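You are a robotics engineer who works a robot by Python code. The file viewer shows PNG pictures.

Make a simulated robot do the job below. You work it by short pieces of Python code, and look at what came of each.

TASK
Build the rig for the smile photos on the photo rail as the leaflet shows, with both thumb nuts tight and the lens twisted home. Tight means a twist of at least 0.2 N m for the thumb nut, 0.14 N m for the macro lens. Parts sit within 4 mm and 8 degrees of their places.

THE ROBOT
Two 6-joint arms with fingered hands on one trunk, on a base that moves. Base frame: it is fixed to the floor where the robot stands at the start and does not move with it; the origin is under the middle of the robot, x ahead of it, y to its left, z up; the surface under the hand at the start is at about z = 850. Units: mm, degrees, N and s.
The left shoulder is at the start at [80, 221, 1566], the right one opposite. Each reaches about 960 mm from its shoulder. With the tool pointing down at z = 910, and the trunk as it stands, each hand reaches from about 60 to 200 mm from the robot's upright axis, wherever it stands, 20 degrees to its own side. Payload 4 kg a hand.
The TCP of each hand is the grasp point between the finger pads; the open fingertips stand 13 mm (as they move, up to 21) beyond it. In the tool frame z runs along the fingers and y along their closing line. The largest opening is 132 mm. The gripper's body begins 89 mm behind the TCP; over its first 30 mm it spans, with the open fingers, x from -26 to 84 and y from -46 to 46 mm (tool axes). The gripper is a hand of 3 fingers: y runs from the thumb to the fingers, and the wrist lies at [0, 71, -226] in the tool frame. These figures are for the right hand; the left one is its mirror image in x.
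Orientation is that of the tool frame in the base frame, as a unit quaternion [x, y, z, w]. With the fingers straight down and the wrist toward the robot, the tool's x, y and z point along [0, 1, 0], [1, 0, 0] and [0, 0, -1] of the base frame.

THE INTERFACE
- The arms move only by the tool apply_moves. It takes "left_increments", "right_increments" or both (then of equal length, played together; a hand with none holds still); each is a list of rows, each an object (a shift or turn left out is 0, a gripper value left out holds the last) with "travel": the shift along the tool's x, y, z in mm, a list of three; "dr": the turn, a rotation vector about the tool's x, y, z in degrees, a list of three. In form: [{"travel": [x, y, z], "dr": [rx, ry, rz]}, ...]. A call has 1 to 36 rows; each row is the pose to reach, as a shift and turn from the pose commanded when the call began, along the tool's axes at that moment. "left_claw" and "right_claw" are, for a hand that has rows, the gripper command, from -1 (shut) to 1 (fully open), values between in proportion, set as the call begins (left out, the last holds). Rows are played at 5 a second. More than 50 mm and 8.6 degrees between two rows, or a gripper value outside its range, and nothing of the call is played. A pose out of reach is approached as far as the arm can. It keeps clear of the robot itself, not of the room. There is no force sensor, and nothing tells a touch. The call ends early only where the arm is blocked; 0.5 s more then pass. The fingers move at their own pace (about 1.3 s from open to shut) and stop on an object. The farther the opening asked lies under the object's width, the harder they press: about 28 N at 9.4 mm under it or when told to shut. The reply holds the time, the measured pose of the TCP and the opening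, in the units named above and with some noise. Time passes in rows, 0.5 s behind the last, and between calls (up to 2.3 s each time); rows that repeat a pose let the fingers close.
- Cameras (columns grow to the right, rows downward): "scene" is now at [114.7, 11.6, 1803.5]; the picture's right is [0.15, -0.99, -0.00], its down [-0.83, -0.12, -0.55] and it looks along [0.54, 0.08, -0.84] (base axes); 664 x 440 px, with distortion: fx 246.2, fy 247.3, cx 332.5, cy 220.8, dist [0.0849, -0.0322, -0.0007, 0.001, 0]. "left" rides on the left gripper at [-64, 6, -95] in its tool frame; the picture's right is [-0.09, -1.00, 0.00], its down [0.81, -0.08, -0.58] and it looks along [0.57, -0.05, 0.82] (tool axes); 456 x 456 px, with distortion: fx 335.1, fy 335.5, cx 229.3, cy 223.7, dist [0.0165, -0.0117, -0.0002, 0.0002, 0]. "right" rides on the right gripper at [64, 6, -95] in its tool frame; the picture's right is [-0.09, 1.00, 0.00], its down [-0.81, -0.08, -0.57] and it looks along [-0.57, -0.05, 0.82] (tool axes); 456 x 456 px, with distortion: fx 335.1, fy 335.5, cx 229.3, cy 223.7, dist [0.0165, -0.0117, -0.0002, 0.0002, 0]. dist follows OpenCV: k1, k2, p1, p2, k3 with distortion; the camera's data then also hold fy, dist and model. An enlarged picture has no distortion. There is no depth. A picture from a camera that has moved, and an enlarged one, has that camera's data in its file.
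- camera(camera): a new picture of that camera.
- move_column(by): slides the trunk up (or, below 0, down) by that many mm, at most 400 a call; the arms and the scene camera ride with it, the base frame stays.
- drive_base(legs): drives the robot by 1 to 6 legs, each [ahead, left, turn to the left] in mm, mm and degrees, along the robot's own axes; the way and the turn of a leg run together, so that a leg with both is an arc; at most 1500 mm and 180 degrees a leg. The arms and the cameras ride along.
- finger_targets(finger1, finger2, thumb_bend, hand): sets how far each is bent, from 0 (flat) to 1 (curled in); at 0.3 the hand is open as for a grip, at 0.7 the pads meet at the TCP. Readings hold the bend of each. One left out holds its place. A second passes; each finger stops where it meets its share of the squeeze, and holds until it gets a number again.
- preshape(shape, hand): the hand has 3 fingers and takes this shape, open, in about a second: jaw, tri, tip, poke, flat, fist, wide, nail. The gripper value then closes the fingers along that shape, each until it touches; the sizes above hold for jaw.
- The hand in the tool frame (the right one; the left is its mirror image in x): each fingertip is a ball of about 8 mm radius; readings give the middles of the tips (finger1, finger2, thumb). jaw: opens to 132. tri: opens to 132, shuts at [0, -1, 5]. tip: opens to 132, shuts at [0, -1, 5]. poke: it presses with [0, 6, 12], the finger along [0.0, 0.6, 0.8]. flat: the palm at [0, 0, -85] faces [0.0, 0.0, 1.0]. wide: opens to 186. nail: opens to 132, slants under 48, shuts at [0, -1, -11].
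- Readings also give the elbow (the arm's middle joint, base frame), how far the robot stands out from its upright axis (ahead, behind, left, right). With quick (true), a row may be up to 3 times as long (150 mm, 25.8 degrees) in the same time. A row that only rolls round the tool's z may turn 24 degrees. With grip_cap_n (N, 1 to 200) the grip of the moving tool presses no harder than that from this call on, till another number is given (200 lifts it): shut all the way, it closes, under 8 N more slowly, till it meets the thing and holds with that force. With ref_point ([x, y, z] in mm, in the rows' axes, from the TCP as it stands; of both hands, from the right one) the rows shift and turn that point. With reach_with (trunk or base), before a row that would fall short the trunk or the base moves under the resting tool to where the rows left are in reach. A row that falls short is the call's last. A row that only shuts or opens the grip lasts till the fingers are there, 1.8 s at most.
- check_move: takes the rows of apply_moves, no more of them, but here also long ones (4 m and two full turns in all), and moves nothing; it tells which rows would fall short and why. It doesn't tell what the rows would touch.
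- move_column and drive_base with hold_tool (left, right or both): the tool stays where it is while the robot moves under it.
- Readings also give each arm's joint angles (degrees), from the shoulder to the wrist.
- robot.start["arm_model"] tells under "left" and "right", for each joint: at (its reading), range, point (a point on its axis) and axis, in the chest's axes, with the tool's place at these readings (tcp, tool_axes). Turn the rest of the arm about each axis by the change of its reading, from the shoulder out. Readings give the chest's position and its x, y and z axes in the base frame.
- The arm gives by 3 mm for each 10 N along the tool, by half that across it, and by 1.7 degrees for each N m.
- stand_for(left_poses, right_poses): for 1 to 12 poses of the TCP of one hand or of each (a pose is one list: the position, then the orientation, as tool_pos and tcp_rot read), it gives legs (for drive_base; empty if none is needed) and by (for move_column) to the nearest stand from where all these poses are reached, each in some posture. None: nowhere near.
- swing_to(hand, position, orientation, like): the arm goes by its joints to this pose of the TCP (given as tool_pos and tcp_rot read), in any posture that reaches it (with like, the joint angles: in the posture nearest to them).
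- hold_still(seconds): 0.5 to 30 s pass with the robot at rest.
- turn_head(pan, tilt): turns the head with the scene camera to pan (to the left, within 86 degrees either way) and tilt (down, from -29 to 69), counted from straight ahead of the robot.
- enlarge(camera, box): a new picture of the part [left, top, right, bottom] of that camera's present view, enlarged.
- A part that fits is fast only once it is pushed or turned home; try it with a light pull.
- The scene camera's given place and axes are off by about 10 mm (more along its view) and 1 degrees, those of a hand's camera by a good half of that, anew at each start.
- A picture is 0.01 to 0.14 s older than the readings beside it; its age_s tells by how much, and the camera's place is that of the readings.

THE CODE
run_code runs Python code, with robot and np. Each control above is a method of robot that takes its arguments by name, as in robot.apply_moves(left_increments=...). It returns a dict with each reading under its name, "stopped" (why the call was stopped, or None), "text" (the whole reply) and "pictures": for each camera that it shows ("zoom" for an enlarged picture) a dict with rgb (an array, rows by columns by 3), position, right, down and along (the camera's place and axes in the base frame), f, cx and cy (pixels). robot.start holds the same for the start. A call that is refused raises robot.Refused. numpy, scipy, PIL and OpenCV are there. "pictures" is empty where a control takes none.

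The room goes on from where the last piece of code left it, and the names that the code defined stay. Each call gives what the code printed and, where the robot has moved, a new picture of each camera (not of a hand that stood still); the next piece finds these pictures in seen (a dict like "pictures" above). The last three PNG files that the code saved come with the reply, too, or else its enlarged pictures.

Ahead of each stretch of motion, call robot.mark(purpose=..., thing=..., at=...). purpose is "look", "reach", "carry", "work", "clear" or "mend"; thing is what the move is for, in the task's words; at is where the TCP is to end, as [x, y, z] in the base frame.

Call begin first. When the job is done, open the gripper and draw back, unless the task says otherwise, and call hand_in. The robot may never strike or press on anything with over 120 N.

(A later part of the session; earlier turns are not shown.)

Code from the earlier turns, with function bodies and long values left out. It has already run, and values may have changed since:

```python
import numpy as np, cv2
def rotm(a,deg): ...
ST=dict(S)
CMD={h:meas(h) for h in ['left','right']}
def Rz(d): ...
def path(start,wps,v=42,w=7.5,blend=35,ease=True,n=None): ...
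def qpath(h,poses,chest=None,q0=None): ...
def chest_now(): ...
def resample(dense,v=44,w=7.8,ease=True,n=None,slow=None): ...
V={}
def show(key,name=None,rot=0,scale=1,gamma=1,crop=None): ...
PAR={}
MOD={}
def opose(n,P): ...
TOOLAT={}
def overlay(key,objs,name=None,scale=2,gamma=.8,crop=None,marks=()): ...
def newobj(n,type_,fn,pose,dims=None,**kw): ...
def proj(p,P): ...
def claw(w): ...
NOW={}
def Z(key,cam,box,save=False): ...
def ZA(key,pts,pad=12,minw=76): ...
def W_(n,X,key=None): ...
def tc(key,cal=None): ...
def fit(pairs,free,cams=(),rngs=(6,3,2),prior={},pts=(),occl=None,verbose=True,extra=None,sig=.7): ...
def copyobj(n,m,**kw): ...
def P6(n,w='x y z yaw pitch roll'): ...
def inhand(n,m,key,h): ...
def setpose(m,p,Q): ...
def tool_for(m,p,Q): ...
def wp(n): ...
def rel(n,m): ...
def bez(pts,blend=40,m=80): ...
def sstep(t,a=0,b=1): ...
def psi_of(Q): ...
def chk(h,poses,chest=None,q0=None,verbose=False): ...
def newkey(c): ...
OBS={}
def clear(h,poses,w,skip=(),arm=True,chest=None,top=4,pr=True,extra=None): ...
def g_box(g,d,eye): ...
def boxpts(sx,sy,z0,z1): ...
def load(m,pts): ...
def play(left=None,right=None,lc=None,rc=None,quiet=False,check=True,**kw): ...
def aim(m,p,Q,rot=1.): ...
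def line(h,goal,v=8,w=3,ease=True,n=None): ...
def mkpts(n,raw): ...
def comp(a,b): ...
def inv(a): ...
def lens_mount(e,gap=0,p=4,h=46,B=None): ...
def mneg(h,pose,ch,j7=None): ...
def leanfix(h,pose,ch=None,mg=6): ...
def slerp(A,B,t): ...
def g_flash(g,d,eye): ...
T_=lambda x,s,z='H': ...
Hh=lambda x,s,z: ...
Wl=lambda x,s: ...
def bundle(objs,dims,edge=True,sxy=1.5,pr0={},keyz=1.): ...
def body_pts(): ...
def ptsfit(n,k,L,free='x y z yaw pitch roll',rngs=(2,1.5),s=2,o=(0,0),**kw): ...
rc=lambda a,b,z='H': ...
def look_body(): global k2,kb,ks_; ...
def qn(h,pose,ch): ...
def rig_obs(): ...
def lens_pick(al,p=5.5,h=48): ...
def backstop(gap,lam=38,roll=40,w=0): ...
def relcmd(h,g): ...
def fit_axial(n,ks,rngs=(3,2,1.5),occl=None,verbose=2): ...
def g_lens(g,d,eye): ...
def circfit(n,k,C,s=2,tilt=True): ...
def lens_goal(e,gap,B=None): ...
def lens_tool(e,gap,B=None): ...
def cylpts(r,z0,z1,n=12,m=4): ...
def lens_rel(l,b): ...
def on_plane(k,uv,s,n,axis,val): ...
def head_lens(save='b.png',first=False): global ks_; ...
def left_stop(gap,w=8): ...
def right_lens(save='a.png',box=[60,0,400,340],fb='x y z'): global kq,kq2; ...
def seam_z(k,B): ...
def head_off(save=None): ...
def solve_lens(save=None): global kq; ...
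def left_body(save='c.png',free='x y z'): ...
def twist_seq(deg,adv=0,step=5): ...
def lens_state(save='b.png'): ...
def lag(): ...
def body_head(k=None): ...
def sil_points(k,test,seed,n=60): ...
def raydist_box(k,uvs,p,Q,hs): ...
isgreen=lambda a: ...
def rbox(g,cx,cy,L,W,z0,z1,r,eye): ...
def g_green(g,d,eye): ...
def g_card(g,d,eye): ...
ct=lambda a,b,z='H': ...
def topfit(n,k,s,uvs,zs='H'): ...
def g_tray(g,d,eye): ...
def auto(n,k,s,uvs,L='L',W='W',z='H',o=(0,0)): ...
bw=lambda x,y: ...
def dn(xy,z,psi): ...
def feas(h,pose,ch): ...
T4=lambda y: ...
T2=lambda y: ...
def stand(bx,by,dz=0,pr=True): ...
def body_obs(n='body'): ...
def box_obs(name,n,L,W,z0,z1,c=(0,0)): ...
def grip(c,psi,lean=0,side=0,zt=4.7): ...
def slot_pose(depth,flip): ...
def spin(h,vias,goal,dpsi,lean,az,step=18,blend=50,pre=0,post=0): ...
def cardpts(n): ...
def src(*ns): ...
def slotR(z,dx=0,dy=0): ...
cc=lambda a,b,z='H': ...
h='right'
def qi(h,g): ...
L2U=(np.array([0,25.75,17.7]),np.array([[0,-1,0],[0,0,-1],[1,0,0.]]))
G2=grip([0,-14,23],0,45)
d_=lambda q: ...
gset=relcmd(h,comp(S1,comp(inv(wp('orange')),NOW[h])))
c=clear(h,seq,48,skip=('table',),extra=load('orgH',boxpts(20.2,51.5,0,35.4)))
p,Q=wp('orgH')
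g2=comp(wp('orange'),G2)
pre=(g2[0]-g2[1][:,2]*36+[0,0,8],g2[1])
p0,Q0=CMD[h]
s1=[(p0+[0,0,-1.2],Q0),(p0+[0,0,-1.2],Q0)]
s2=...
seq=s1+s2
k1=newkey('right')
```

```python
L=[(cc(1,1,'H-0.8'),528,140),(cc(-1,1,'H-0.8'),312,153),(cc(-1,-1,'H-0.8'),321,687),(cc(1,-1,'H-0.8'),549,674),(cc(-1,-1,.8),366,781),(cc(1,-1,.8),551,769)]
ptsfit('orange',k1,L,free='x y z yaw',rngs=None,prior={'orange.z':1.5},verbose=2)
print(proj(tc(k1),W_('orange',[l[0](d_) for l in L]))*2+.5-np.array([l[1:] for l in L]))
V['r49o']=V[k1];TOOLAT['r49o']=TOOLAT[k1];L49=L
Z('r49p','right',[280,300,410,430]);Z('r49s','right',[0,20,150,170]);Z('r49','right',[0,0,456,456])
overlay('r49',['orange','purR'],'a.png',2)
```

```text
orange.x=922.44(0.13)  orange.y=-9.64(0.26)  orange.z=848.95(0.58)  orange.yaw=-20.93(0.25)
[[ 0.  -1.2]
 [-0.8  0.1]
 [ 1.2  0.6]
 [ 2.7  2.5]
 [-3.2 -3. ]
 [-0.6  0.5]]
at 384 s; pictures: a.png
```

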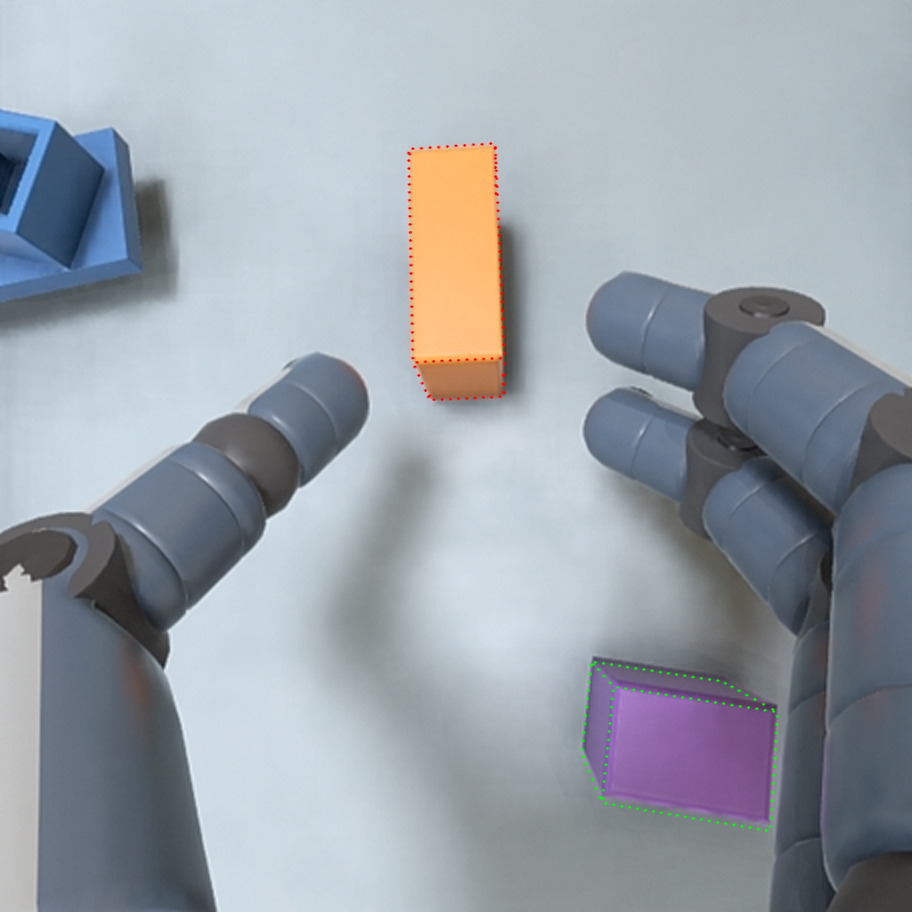

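```python
PAR['orange.z']=849.5
G2=grip([0,-13.3,22.5],0,45);g2=comp(wp('orange'),G2);box_obs('orange','orange',20.2,51.5,0,35.4)
seq=line(h,(g2[0]-np.array([.3,-.2,.3]),g2[1]),v=16);chk(h,seq);clear(h,seq,40)
play(right=seq,quiet=True)
print(NOW[h][0]-g2[0])
play(right=[CMD[h]],rc=claw(20.2-14))
print(ST['right_fingertips'])
k1=newkey('right');ZA(k1,W_('orange',boxpts(20.2,51.5,0,35.4)),pad=20);overlay(k1,['orange'],'a.png',2)
```

```text
right rows 5 min margin 9 at 0 max step 4 elbow 321 minJ4 43 end q [ -6.5  17.3   0.   43.   45.4 -97.4 -10. ]
clear right [('table', (4.5, 'f0', 4)), ('orange', (8.3, 't0', 2)), ('purR', (25.2, 'f3', 4)), ('g_bar', (49.5, 't0', 4))]
[0.2 0.7 0. ]
right pos [916.7 -24.5 874.9] err [ 0.5  0.5 -0.1] rot err [0.06, -0.09, 0.03] w 17.6 t 387.0
[[12.3, 15.6, 4.5], [-12.1, 15.5, 4.3], [0.0, -14.7, 3.3]]
at 387 s; pictures: scene, right, a.png
```

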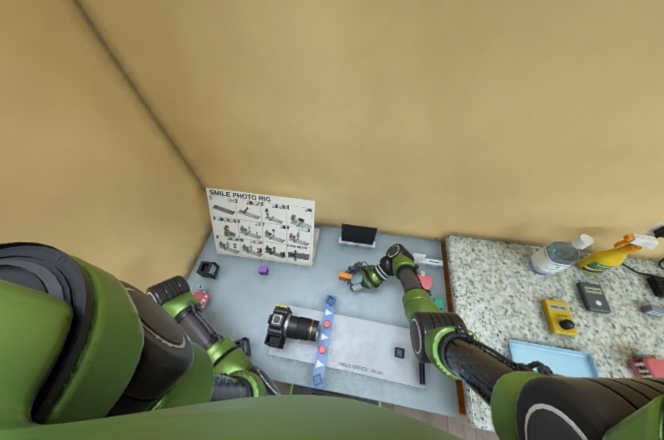

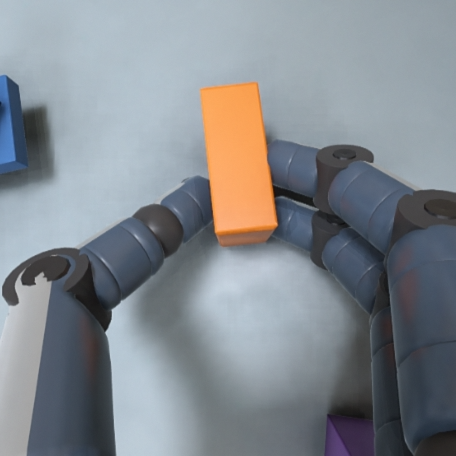

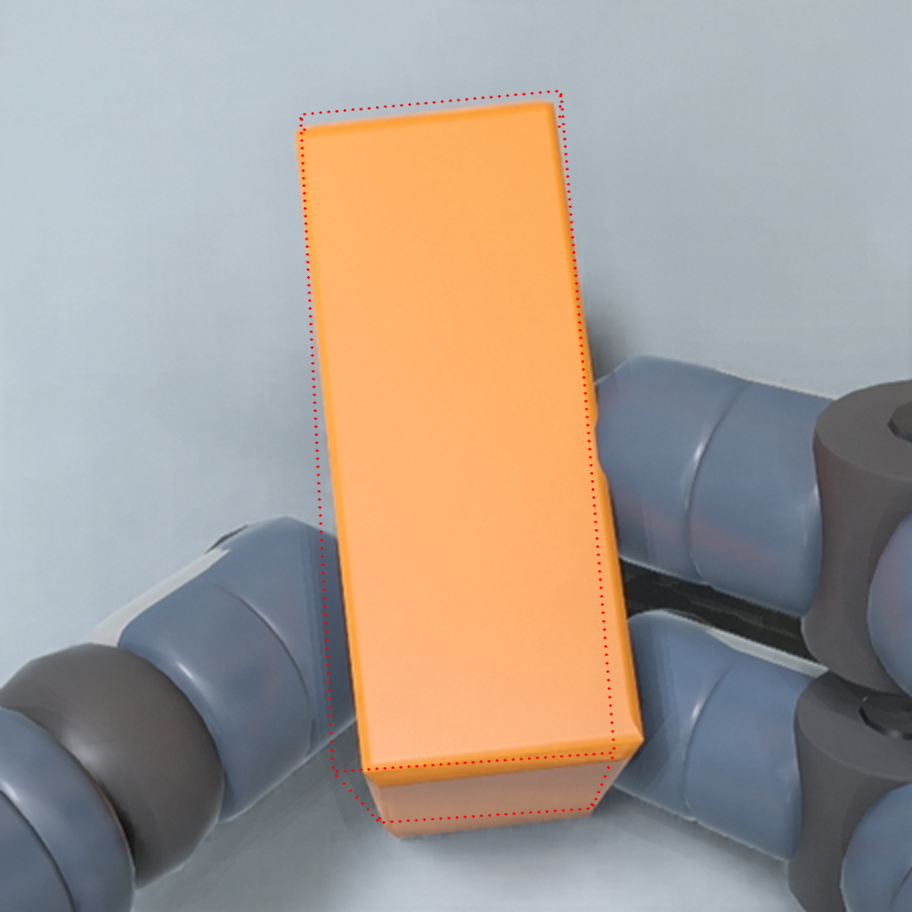

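```python
inhand('orange','orgH',k1,'right')
L=[(cc(1,1,'H-0.8'),555,100),(cc(-1,1,'H-0.8'),295,128),(cc(-1,-1,'H-0.8'),365,782),(cc(1,-1,'H-0.8'),644,750),(cc(-1,-1,.8),394,839),(cc(1,-1,.8),592,818)]
ptsfit('orgH',k1,L,rngs=None,prior={'orgH.x':2,'orgH.z':2,'orgH.y':2,'orgH.yaw':4,'orgH.pitch':3,'orgH.roll':4},verbose=2);print(rel('orgH','orange'))
print(proj(tc(k1),W_('orgH',[l[0](d_) for l in L]))*2+.5-np.array([l[1:] for l in L]))
V['r50o']=V[k1];TOOLAT['r50o']=TOOLAT[k1];L50=L
newobj('orgU','orgU',g_box,[0,0,0,0],dict(L=35.4,W=20.2,H=51.5),hand='right',parent=None)
setpose('orgU',*comp(opose('orgH',PAR),L2U))
overlay(k1,['orgU'],'a.png',2)
def wellR(z,dx=0,dy=0): return comp(wp('bodyR'),(np.array([-18.4+dx,-51.1+dy,z]),np.eye(3)))
g3=tool_for('orgU',*wellR(88+14));print(g3,qi(h,g3))
print(comp(inv(opose('orgU',PAR)),(np.zeros(3),np.eye(3))))
```

```text
orgH.x=-7.32(0.23)  orgH.y=-0.65(0.22)  orgH.z=27.73(0.40)  orgH.yaw=89.93(0.27)  orgH.pitch=-3.98(0.39)  orgH.roll=133.58(0.40)
(array([-0.7, -1.4,  0.7]), array([ 2.9,  2.7, -1.3]))
[[-0.5  1. ]
 [ 1.3  1.6]
 [-1.6 -0.2]
 [ 1.2  0.4]
 [-8.6 -0.4]
 [ 8.4 -3.4]]
(array([ 687.6,  220.9, 1060.2]), array([[-0.2, -1. ,  0.1],
       [-0.7,  0.2,  0.7],
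       [-0.7,  0.1, -0.7]])) ([-78.0, -17.0, 0.0, 116.0, -35.0, -56.0, -76.0], 29.2)
(array([ 6.7,  1.3, 40.8]), array([[ 0.7,  0. , -0.7],
       [-0. , -1. , -0.1],
       [-0.7,  0.1, -0.7]]))
at 387 s; pictures: a.png
```

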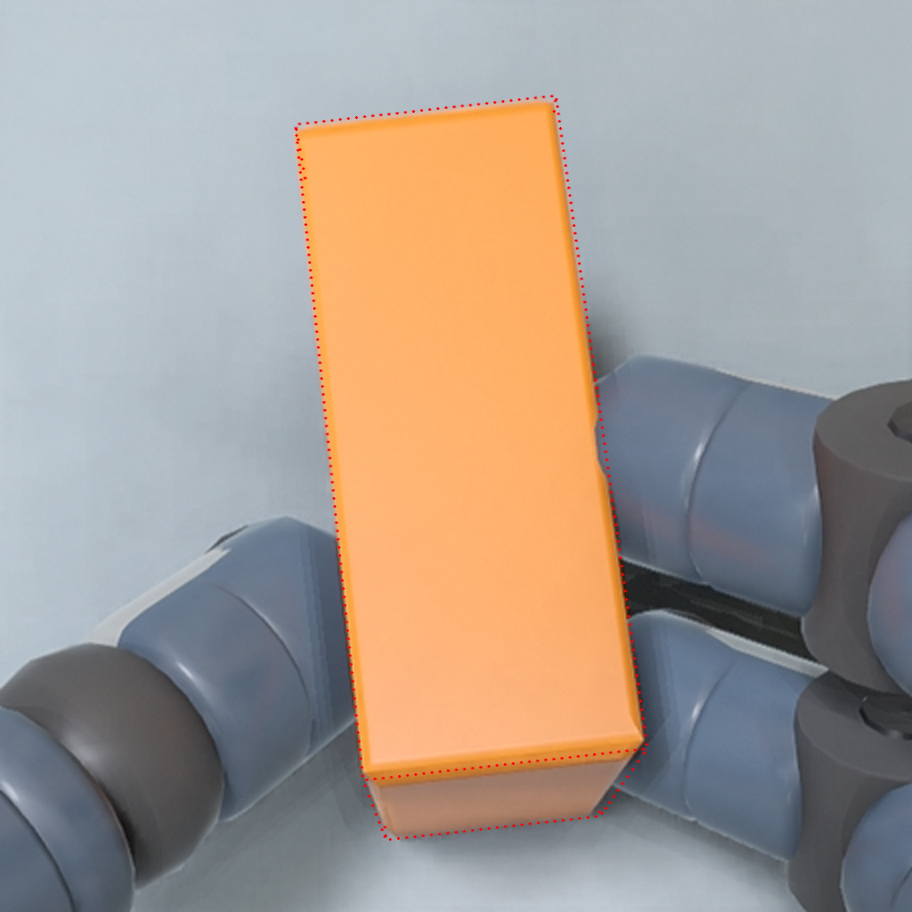

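```python
def rollpath(h,vias,goal,roll,span=(0.08,.92),blend=40,v=34,w=15,extra=(0,0),start=None):
    """tool rolls by about roll degrees round its own z while the rest of the turn is spread evenly; extra=(lean,az) added mid-way"""
    p0,Q0=start or CMD[h];p1,Q1=goal;pp=bez([p0]+list(vias)+[p1],blend,200)
    D=Q0.T@Q1;tw=np.degrees(np.arctan2(D[1,0]-D[0,1],D[0,0]+D[1,1]));tw+=360*np.round((roll-tw)/360)
    L=np.r_[0,np.cumsum(np.linalg.norm(np.diff(pp,axis=0),axis=1))];u=sstep(L/L[-1],*span);Qe=Q1@Rz(-tw)
    ax=np.array([np.sin(np.radians(extra[1])),-np.cos(np.radians(extra[1])),0])
    Qs=[rotm(ax,extra[0]*np.sin(np.pi*t))@slerp(Q0,Qe,t)@Rz(tw*t) for t in u]
    return resample(list(zip(pp,Qs)),v,w)
p0=CMD[h][0];OBS.pop('orange',None)
ld=load('orgU',boxpts(35.4,20.2,0,51.5))
for ex in ((0,0),(20,-10),(30,-10)):
    seq=rollpath(h,[p0+[0,0,60],[830,60,1040],g3[0]+[18,-30,45]],g3,-180,extra=ex)
    chk(h,seq);clear(h,seq[1:],18,extra=ld)
print(np.array(qpath(h,seq)).round())
```

```text
right rows 17 min margin 5 at 4 max step 11 elbow 249 minJ4 50 end q [-77.8 -17.5   0.  116.  -35.1 -56.1 -76.4]
clear right [('bodymain', (10.6, 'load', 15)), ('body', (13.9, 'load', 15)), ('bodyhump', (17.1, 'load', 15)), ('bodyhump2', (17.2, 'load', 14))]
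right rows 17 min margin 10 at 2 max step 12 elbow 248 minJ4 50 end q [-77.8 -17.5   0.  116.  -35.1 -56.1 -76.4]
clear right [('bodymain', (10.6, 'load', 15)), ('body', (13.9, 'load', 15)), ('bodyhump', (17.1, 'load', 15)), ('bodyhump2', (17.2, 'load', 14))]
right rows 18 min margin 11 at 1 max step 12 elbow 248 minJ4 50 end q [-77.8 -17.5   0.  116.  -35.1 -56.1 -76.4]
clear right [('bodymain', (10.6, 'load', 16)), ('body', (13.9, 'load', 16)), ('bodyhump', (17.1, 'load', 16)), ('bodyhump2', (17.2, 'load', 15))]
[[  -6.   15.    0.   50.   46. -100.   -7.]
 [  -7.   11.    0.   62.   45. -104.   -5.]
 [  -9.    6.    0.   74.   38. -104.  -12.]
 [ -13.    1.    0.   84.   32. -101.  -18.]
 [ -17.   -4.    0.   93.   25.  -97.  -24.]
 [ -22.   -9.    0.  100.   18.  -91.  -28.]
 [ -27.  -13.    0.  106.    9.  -86.  -32.]
 [ -34.  -16.    0.  111.    0.  -81.  -34.]
 [ -41.  -19.    0.  115.  -10.  -77.  -35.]
 [ -49.  -21.    0.  118.  -20.  -75.  -37.]
 [ -58.  -22.    0.  119.  -29.  -74.  -39.]
 [ -64.  -22.    0.  121.  -36.  -74.  -45.]
 [ -69.  -21.    0.  122.  -39.  -72.  -53.]
 [ -72.  -21.    0.  123.  -39.  -70.  -63.]
 [ -74.  -20.    0.  124.  -36.  -66.  -74.]
 [ -74.  -19.    0.  122.  -31.  -58.  -83.]
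 [ -77.  -18.    0.  118.  -34.  -57.  -78.]
 [ -78.  -17.    0.  116.  -35.  -56.  -76.]]
at 387 s; pictures: none, as the robot has not moved
```

```python
seq=rollpath(h,[p0+[0,0,60],[830,60,1040],g3[0]+[18,-30,45]],g3,-180,extra=(16,-10))
assert chk(h,seq) and clear(h,seq[1:],18,extra=ld)>8
robot.mark(purpose='carry',thing='orange battery',at=[float(x) for x in g3[0]-[0,0,28]])
play(right=seq[:9],quick=True,quiet=True);play(right=seq[9:],quick=True)
print(rel('orgU','bodyR'))
k1=newkey('right');Z(k1,'right',[0,0,456,456]);overlay(k1,['bodyR','orgU'],'a.png',2,.6)
k2=newkey('right');ZA(k2,np.vstack([W_('bodyR',[[4,-67,60],[4,-35,60],[-41,-67,88],[-41,-35,88]]),W_('orgU',[[17,0,20]])]),pad=12);show(k2,'b.png',0,2,.55)
```

```text
right rows 17 min margin 9 at 2 max step 12 elbow 249 minJ4 50 end q [-77.8 -17.5   0.  116.  -35.1 -56.1 -76.4]
clear right [('bodymain', (10.6, 'load', 15)), ('body', (13.9, 'load', 15)), ('bodyhump', (17.1, 'load', 15)), ('bodyhump2', (17.2, 'load', 14))]
right pos [ 688.5  219.9 1061.7] err [ 0.9 -0.9  1.4] rot err [0.02, -0.24, -0.01] w 17.7 t 391.6
(array([-17.7, -49.9, 103.5]), array([-0. ,  0.1,  0.2]))
at 392 s; pictures: scene, right, a.png, b.png
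```

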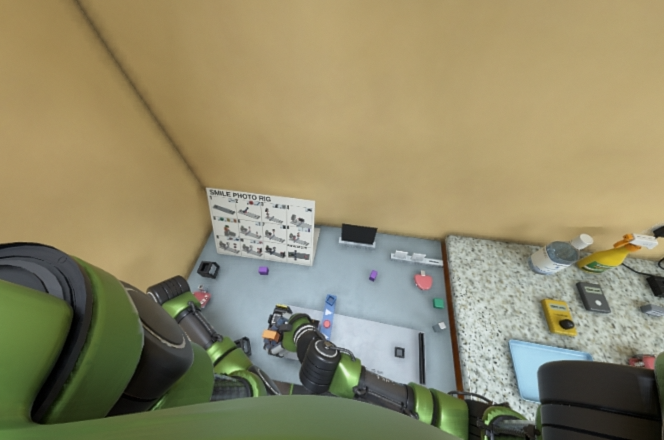

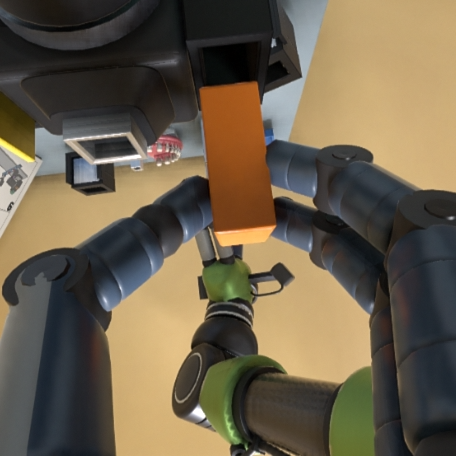

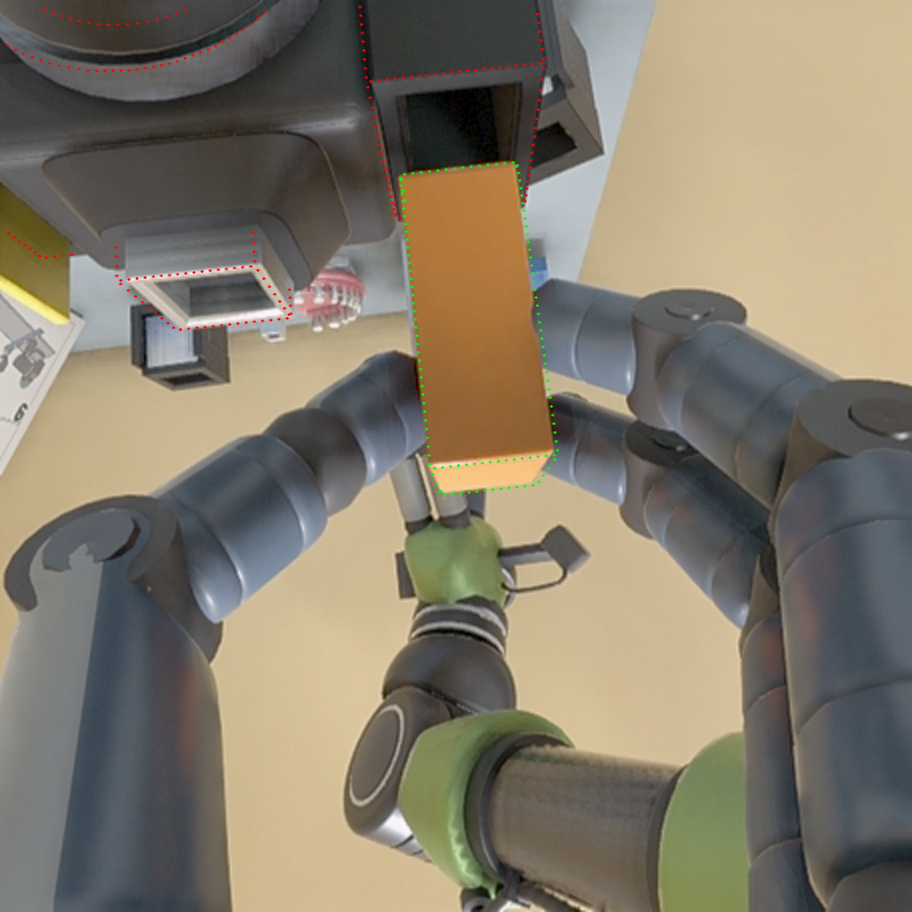

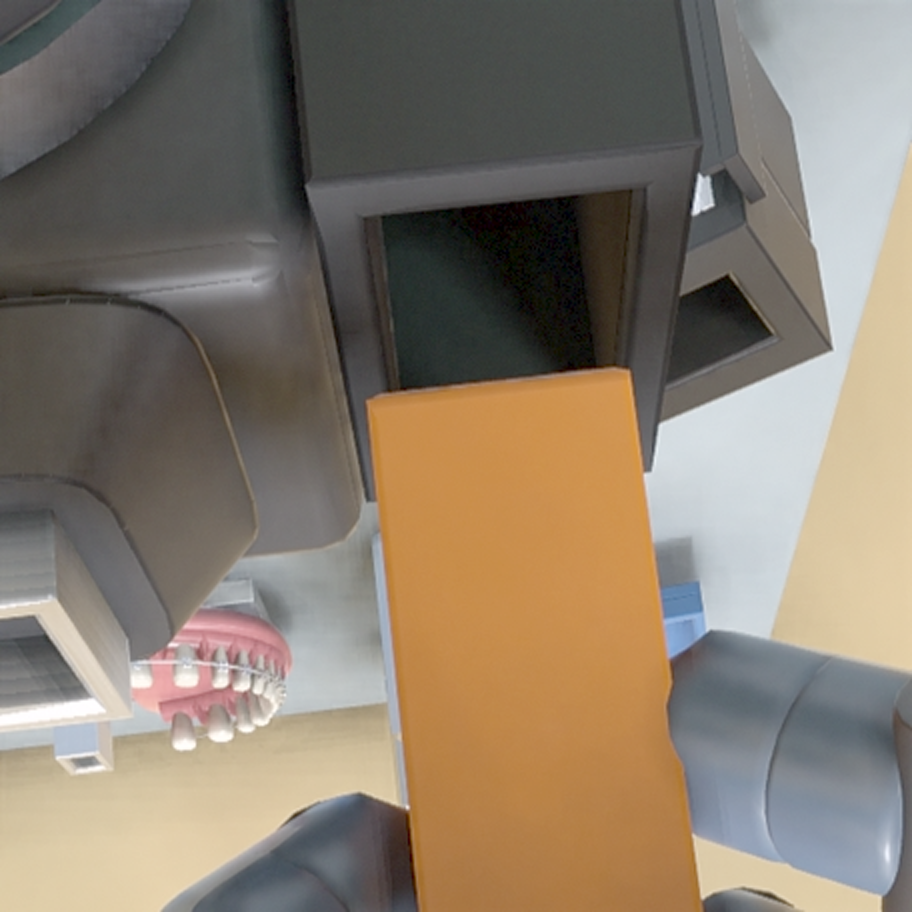

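```python
copyobj('bodyR','bodyO')
Lw=[((3.93,-35.85,87.8),305,183),((3.93,-66.35,87.8),702,143),((-40.63,-35.85,87.8),366,503),((-40.63,-66.35,87.8),652,472),((-5.9,-12.3,114.2),58,603),((-30.2,-12.3,114.2),131,718)]
k6=newkey('right');Z(k6,'right',[0,60,170,230]);show(k6,'a.png',0,2,.6)
ptsfit('bodyO',k2,Lw,free='x y z yaw',rngs=None,prior={'bodyO.yaw':.7},verbose=2)
print(proj(tc(k2),W_('bodyO',[l[0] for l in Lw]))*2+.5-np.array([l[1:] for l in Lw]));print(rel('bodyO','bodyR'),rel('orgU','bodyO'))
for uv,z in (((356,212),88),((651,183),88),((382,219),86.8),((632,192),86.8)): print(on_plane(k2,uv,2,'bodyO',2,z))
print(proj(tc(k2),W_('orgU',[[17.7,10.1,.8],[17.7,-10.1,.8]]))*2+.5)
overlay(k2,['bodyO','orgU'],'b.png',2,.6)
print(proj(tc(k6),W_('bodyO',[[-5.9,12.3,114.2],[-5.9,-12.3,114.2],[-30.2,12.3,114.2],[-30.2,-12.3,114.2],[-36.6,41.8,107]]))*2+.5)
```

```text
bodyO.x=731.82(0.20)  bodyO.y=199.50(0.47)  bodyO.z=917.17(0.31)  bodyO.yaw=-102.70(0.25)
[[ 0.4  6. ]
 [ 3.   5. ]
 [-0.5 -7.8]
 [ 3.3 -6.9]
 [-5.4 -0.8]
 [-0.2  0.5]]
(array([-0.5, -0.8,  0.1]), array([-0.3,  0. , -0. ])) (array([-17. , -49.2, 103.3]), array([0.3, 0.1, 0.2]))
[  1.2 -39.4  88. ]
[  1.  -62.4  88. ]
[ -1.4 -41.3  86.8]
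[ -1.2 -61.2  86.8]
[[370.5 403.9]
 [634.9 374.6]]
[[326.6 430.2]
 [696.1 391.7]
 [480.8 561.9]
 [788.8 529.6]
 [159.1 545.1]]
at 392 s; pictures: a.png, b.png
```

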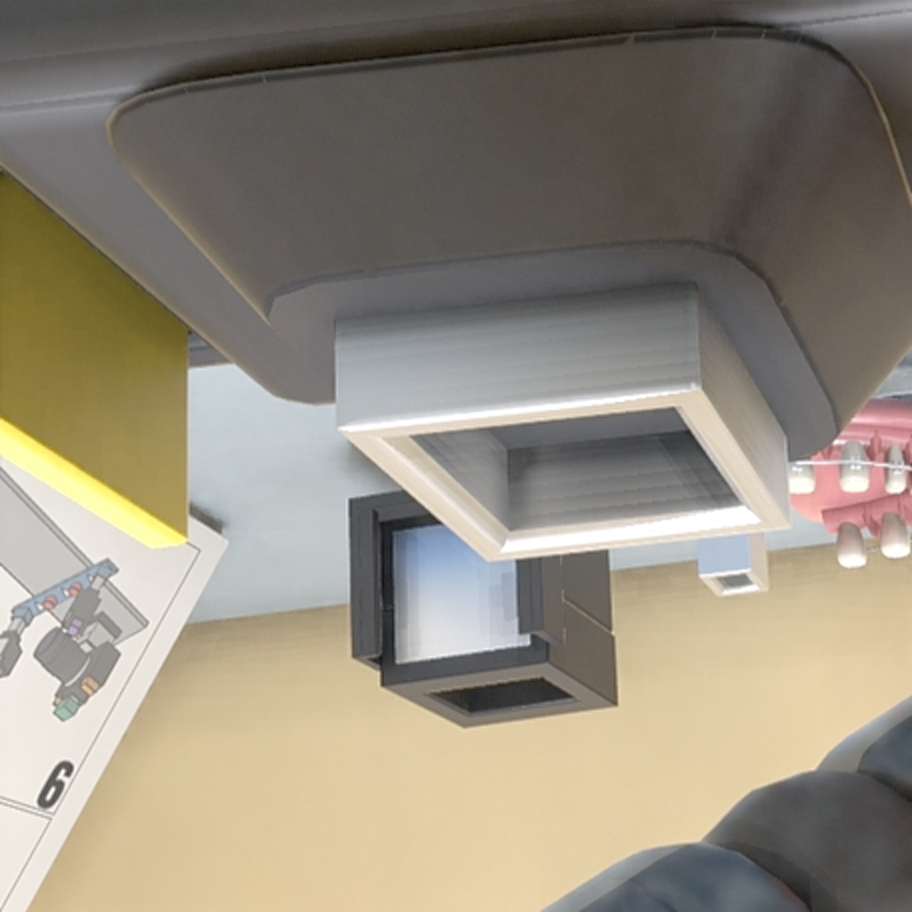

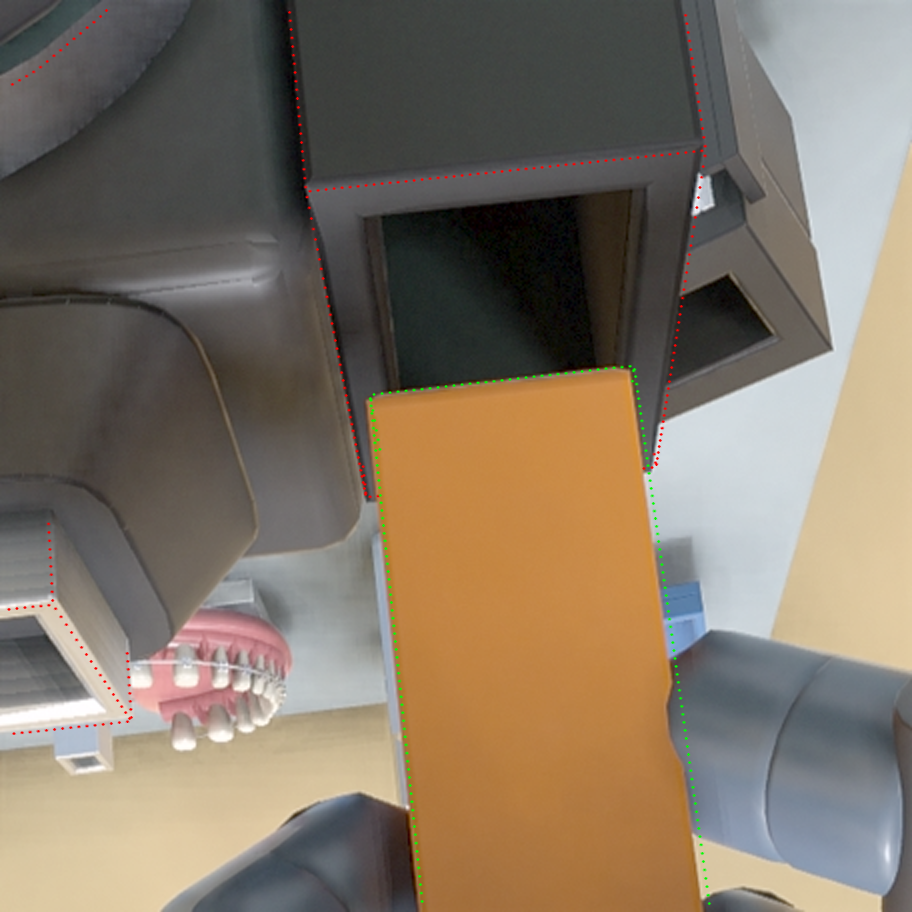

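```python
Ls=[((-5.9,12.2,114.2),336,430),((-5.9,-12.2,114.2),699,388),((-30.2,12.2,114.2),490,561),((-30.2,-12.2,114.2),790,529),((-5.9,12.2,107),336,321),((-5.9,-12.2,107),697,284)]
P_=mkpts('bodyO',{k2:(2,(0,0),Lw[:4]),k6:(2,(0,0),Ls)})
fit([],P6('bodyO'),pts=P_,verbose=2)
print(np.array([proj(tc(k),W_('bodyO',X))[0]-uv for n,k,X,uv in P_])*2);print(rel('bodyO','bodyR'),rel('orgU','bodyO'))
k7=newkey('right');ZA(k7,W_('orgU',boxpts(35.4,20.2,0,51.5)),pad=8);overlay(k7,['orgU'],'a.png',2,.8)
print(proj(tc(k7),W_('orgU',[[17.3,10.1,.4],[17.3,-10.1,.4],[17.3,10.1,51.1],[17.3,-10.1,51.1],[-17.3,9.5,51.1],[-17.3,-9.5,51.1]]))*2+.5)
```

```text
bodyO.x=733.23(0.42)  bodyO.y=202.94(0.67)  bodyO.z=916.26(0.21)  bodyO.yaw=-102.78(0.27)  bodyO.pitch=1.47(0.32)  bodyO.roll=-0.08(0.23)
[[ 2.1  3.5]
 [-1.1  0.8]
 [ 0.6 -2.1]
 [ 1.8 -2.8]
 [-0.2 -6.3]
 [ 1.2 -4.6]
 [-2.4  2.7]
 [ 1.9  0.7]
 [-0.9  5.1]
 [-2.1  2.4]]
(array([-4.1, -0.1, -0.8]), array([-0.4,  1.6,  0.4])) (array([-16.1, -49.1, 104.2]), array([ 0.4, -1.5, -0.2]))
[[261.5  81.7]
 [551.1  49.6]
 [335.4 799.4]
 [651.  764.2]
 [367.8 865. ]
 [592.9 839.9]]
at 392 s; pictures: a.png
```

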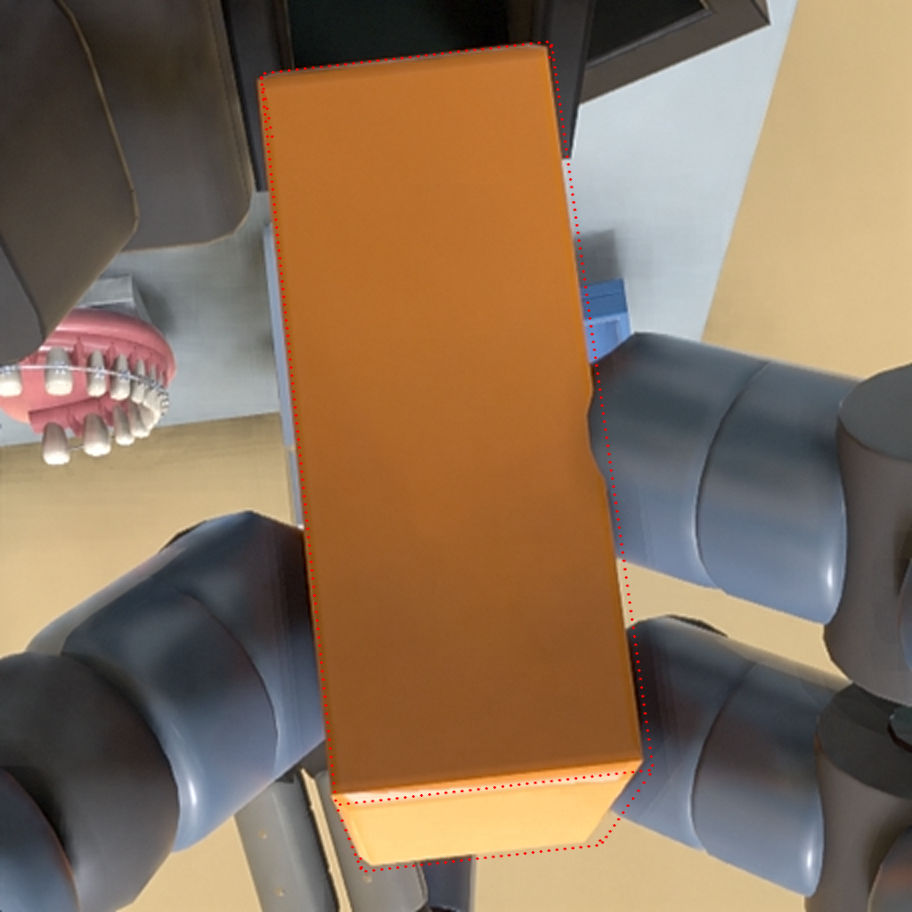

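```python
Lb=[((17.3,10.1,.4),258,77),((17.3,-10.1,.4),547,44),((17.3,10.1,51.1),332,797),((17.3,-10.1,51.1),643,762),((-17.3,9.3,51.1),368,865),((-17.3,-9.3,51.1),590,842)]
ptsfit('orgU',k7,Lb,rngs=None,prior={'orgU.x':.7,'orgU.y':1,'orgU.z':.7,'orgU.yaw':1,'orgU.pitch':1,'orgU.roll':1},verbose=2);print(rel('orgU','bodyO'))
def wellR(z,dx=0,dy=0): return comp(wp('bodyO'),(np.array([-18.4+dx,-51.1+dy,z]),np.eye(3)))
g=aim('orgU',*wellR(90.8),rot=.6);print(g[0]-CMD[h][0])
play(right=line(h,g,v=5));print(rel('orgU','bodyO'))
k2=newkey('right');ZA(k2,np.vstack([W_('bodyO',[[4,-67,76],[4,-35,76],[-41,-67,88],[-41,-35,88]])]),pad=10);overlay(k2,['bodyO','orgU'],'b.png',2,.55)
```

```text
orgU.x=23.51(0.20)  orgU.y=-1.29(0.16)  orgU.z=33.94(0.30)  orgU.yaw=3.33(0.42)  orgU.pitch=43.20(0.33)  orgU.roll=-174.88(0.40)
(array([-15.7, -48.9, 104.2]), array([ 0.7, -1.2, -0.3]))
[ -1.8   3.  -13.4]
right pos [ 685.8  223.7 1048.2] err [-0.1 -0.1  1.4] rot err [-0.18, 0.14, 0.33] w 17.6 t 393.0
(array([-18.8, -52.5,  90.7]), array([ 0.6, -0.8, -0.5]))
at 393 s; pictures: scene, right, b.png
```

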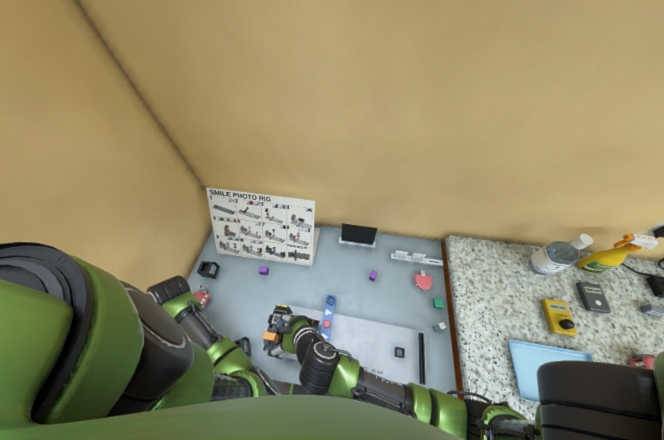

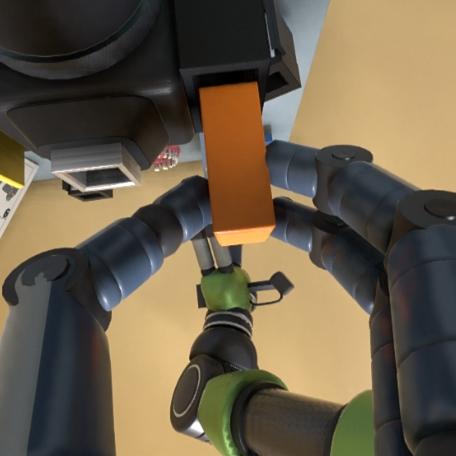

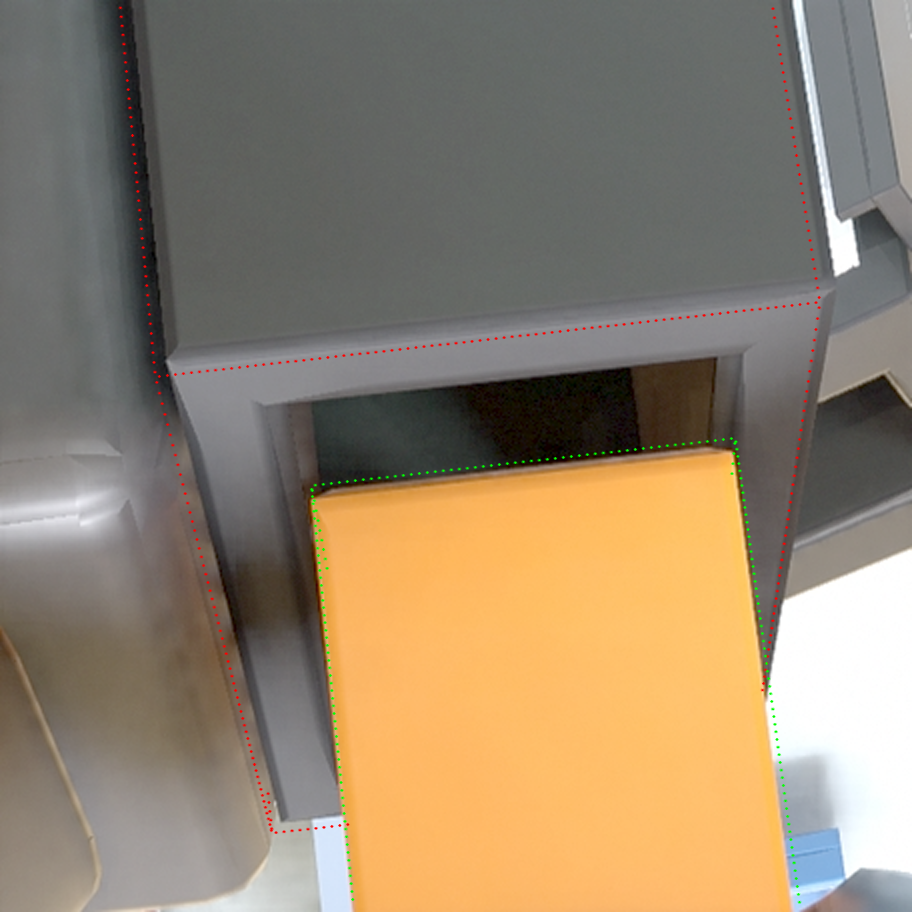

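```python
body_obs('bodyO')
for z in (78,75,72,70):
    g=aim('orgU',*wellR(z,0,-.8),rot=0)
    for w in (18,25):
        print(z,w,end=' ');clear('right',[g],w,arm=False,top=2)
```

```text
78 18 clear right [('bodyshoe', (3.8, 't0', 0)), ('bodyhump3', (6.4, 't0', 0))]
78 25 clear right [('bodyshoe', (1.6, 't0', 0)), ('bodyhump3', (4.2, 't0', 0))]
75 18 clear right [('bodyshoe', (1.8, 't0', 0)), ('bodyhump3', (4.1, 't0', 0))]
75 25 clear right [('bodyshoe', (-0.6, 't0', 0)), ('bodyhump3', (1.9, 't0', 0))]
72 18 clear right [('bodyshoe', (0.2, 't0', 0)), ('bodyhump3', (1.7, 't0', 0))]
72 25 clear right [('bodyshoe', (-2.6, 't0', 0)), ('bodyhump3', (-0.5, 't0', 0))]
70 18 clear right [('bodyshoe', (-0.7, 't1', 0)), ('bodyhump3', (0.1, 't0', 0))]
70 25 clear right [('bodyshoe', (-3.4, 't0', 0)), ('bodyhump3', (-1.8, 't0', 0))]
at 393 s; pictures: none, as the robot has not moved
```

```python
Qb=wp('bodyO')[1];side=Qb@np.array([0.2,0.5,0]);side[2]=0
p,Q=CMD[h]
play(right=[(p+side+[0,0,-dz],Q) for dz in (1.5,4.5,8.5,12,13.3)])
print(rel('orgU','bodyO'))
k2=newkey('right');Z(k2,'right',[20,20,320,320]);overlay(k2,['bodyO','orgU'],'b.png',2,.55)
```

```text
right pos [ 687.   223.2 1035. ] err [ 0.7 -0.3  1.4] rot err [-0.08, 0.06, 0.23] w 17.6 t 394.4
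(array([-18.3, -51.1,  77.5]), array([ 0.5, -0.6, -0.4]))
at 394 s; pictures: scene, right, b.png
```

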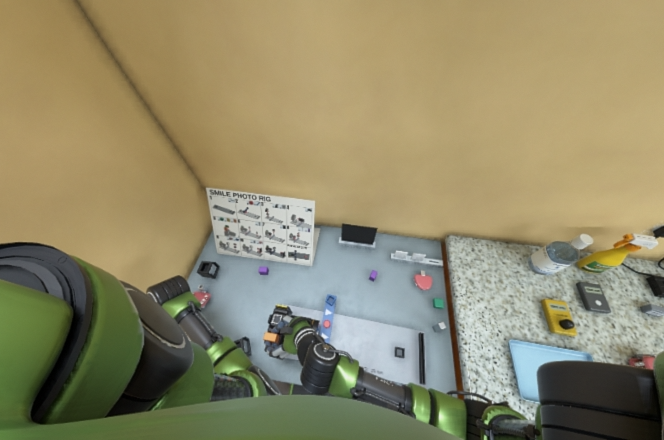

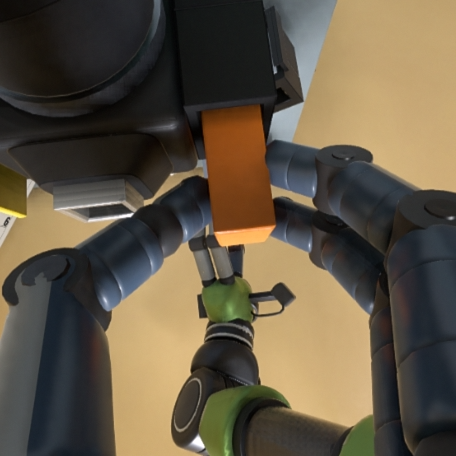

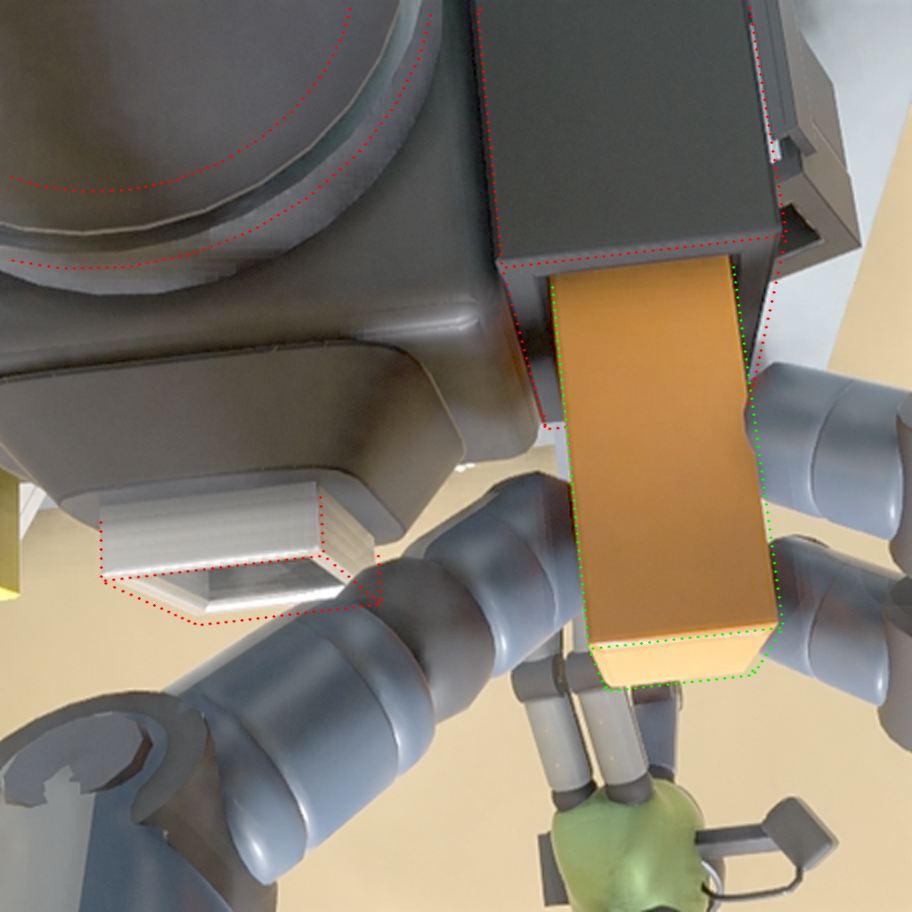

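```python
p,Q=CMD[h];up=np.array([0,0,1.])-0.25*Q[:,2]
robot.mark(purpose='clear',thing='orange battery',at=[float(x) for x in p+up*16])
play(right=[(p,Q),(p,Q),(p+up*2,Q),(p+up*9,Q),(p+up*16,Q)],rc=claw(25))
copyobj('orgU','orgW',hand=None,parent='bodyO');setpose('orgW',np.array([-18.4,-51.1,52]),np.eye(3))
k2=newkey('right');Z(k2,'right',[20,0,320,300]);overlay(k2,['bodyO','orgW'],'b.png',2,.55)
```

```text
right pos [ 685.2  220.3 1053.7] err [-0.8 -0.4  1.2] rot err [-0.16, 0.2, 0.27] w 24.7 t 396.3
at 396 s; pictures: scene, right, b.png
```

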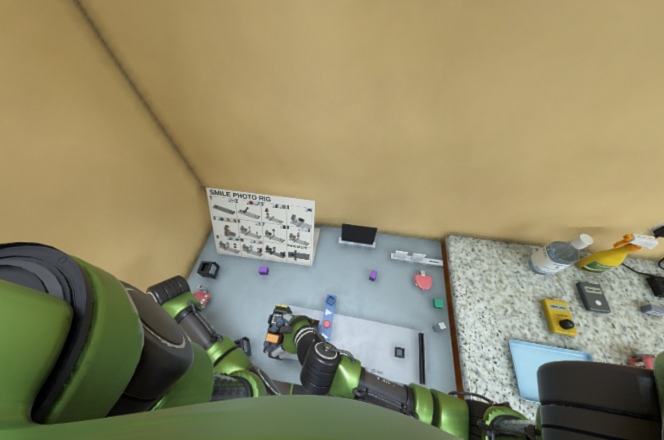

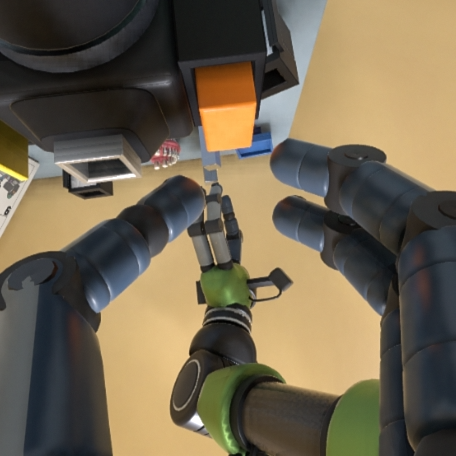

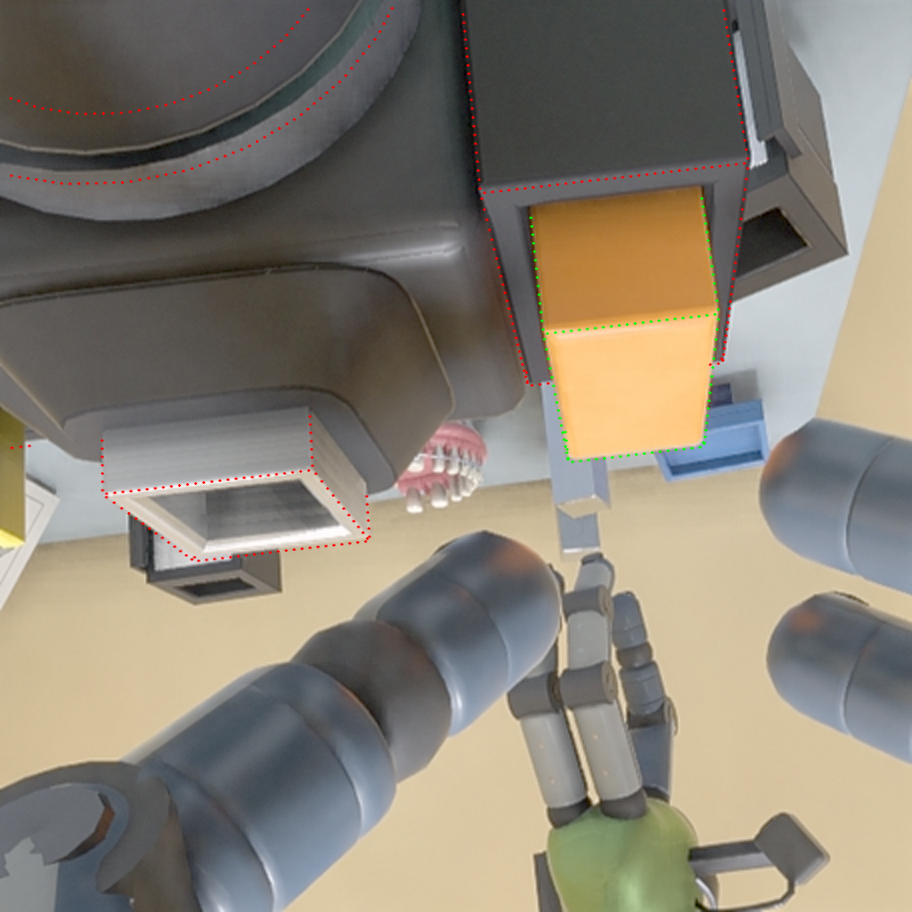

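```python
box_obs('orgW','orgW',35.4,20.2,0,51.5)
print(MOD['green'],{k:round(v,1) for k,v in PAR.items() if k.startswith(MOD['green']['type']+':')})
print(MOD['pA'],{k:round(v,1) for k,v in PAR.items() if k.startswith(MOD['pA']['type']+':')})
ch=chest_now()
for ln in (-15,-25):
  for ps in (0,90,180,270):
    g=comp(wp('green'),grip([0,0,21.5],ps,ln));gp=comp(comp(wp('bodyO'),(np.array([-18,0,107]),np.eye(3))),grip([0,0,21.5],ps,ln))
    print(ln,ps,'pick psi %.0f'%psi_of(g[1]),qi('right',g),clear('right',[g],52,skip=('green','table'),pr=False),'| place psi %.0f'%psi_of(gp[1]),qi('right',gp),clear('right',[gp],44,pr=False))
kl=newkey('left');ZA(kl,W_('pA',boxpts(20,20,0,67)),pad=20);overlay(kl,['pA'],'a.png',2)
kg=newkey('scene');ZA(kg,W_('green',boxpts(34,34,0,32)),pad=10);overlay(kg,['green','pC'],'b.png',1.5)
```

```text
{'type': 'green', 'fn': <function g_green at 0x7f06d1417920>} {'green:L': np.float64(33.6), 'green:W': np.float64(33.4), 'green:z0': np.float64(9.8), 'green:H': np.float64(31.5), 'green:r': np.float64(3.5), 'green:f': np.float64(18.0)}
{'type': 'post', 'fn': <function g_box at 0x7f06d13b1c60>} {'post:L': 19.8, 'post:W': 19.8, 'post:H': 67.3}
-15 0 pick psi -10 ([9.0, 8.0, 0.0, 67.0, -19.0, -113.0, -5.0], 1.8) -6.4 | place psi -103 ([-57.0, 5.0, 0.0, 100.0, 32.0, -74.0, 155.0], np.float64(14.3)) 12.5
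-15 90 pick psi 80 ([11.0, -12.0, 0.0, 89.0, -43.0, -61.0, -79.0], np.float64(14.7)) -12.4 | place psi -13 ([-63.0, 24.0, 0.0, 74.0, 38.0, -122.0, 84.0], -6.7) 12.2
-15 180 pick psi 170 ([35.0, -6.0, 0.0, 83.0, 40.0, -55.0, 133.0], np.float64(22.1)) 9.1 | place psi 77 ([-78.0, 19.0, 0.0, 81.0, -25.0, -135.0, -17.0], -20.1) 10.6
-15 270 pick psi -100 ([26.0, 13.0, 0.0, 60.0, 30.0, -103.0, 68.0], 11.8) -8.5 | place psi 167 ([-76.0, -1.0, 0.0, 106.0, -36.0, -82.0, -98.0], np.float64(15.0)) 12.6
-25 0 pick psi -10 ([4.0, 8.0, 0.0, 64.0, -23.0, -113.0, 4.0], 2.4) -8.9 | place psi -103 ([-53.0, 8.0, 0.0, 94.0, 41.0, -77.0, 154.0], np.float64(15.2)) 12.4
-25 90 pick psi 80 ([13.0, -17.0, 0.0, 90.0, -46.0, -50.0, -70.0], np.float64(9.6)) -12.5 | place psi -13 ([-65.0, 30.0, 0.0, 62.0, 35.0, -124.0, 88.0], -8.5) 10.5
-25 180 pick psi 170 ([40.0, -2.0, 0.0, 76.0, 48.0, -62.0, 130.0], np.float64(30.9)) 0.7 | place psi 77 ([-82.0, 18.0, 0.0, 80.0, -32.0, -134.0, -11.0], -18.6) 9.4
-25 270 pick psi -100 ([24.0, 22.0, 0.0, 44.0, 28.0, -104.0, 72.0], 11.4) -8.4 | place psi 167 ([-75.0, -7.0, 0.0, 110.0, -35.0, -72.0, -92.0], np.float64(24.2)) 11.6
at 396 s; pictures: a.png, b.png
```

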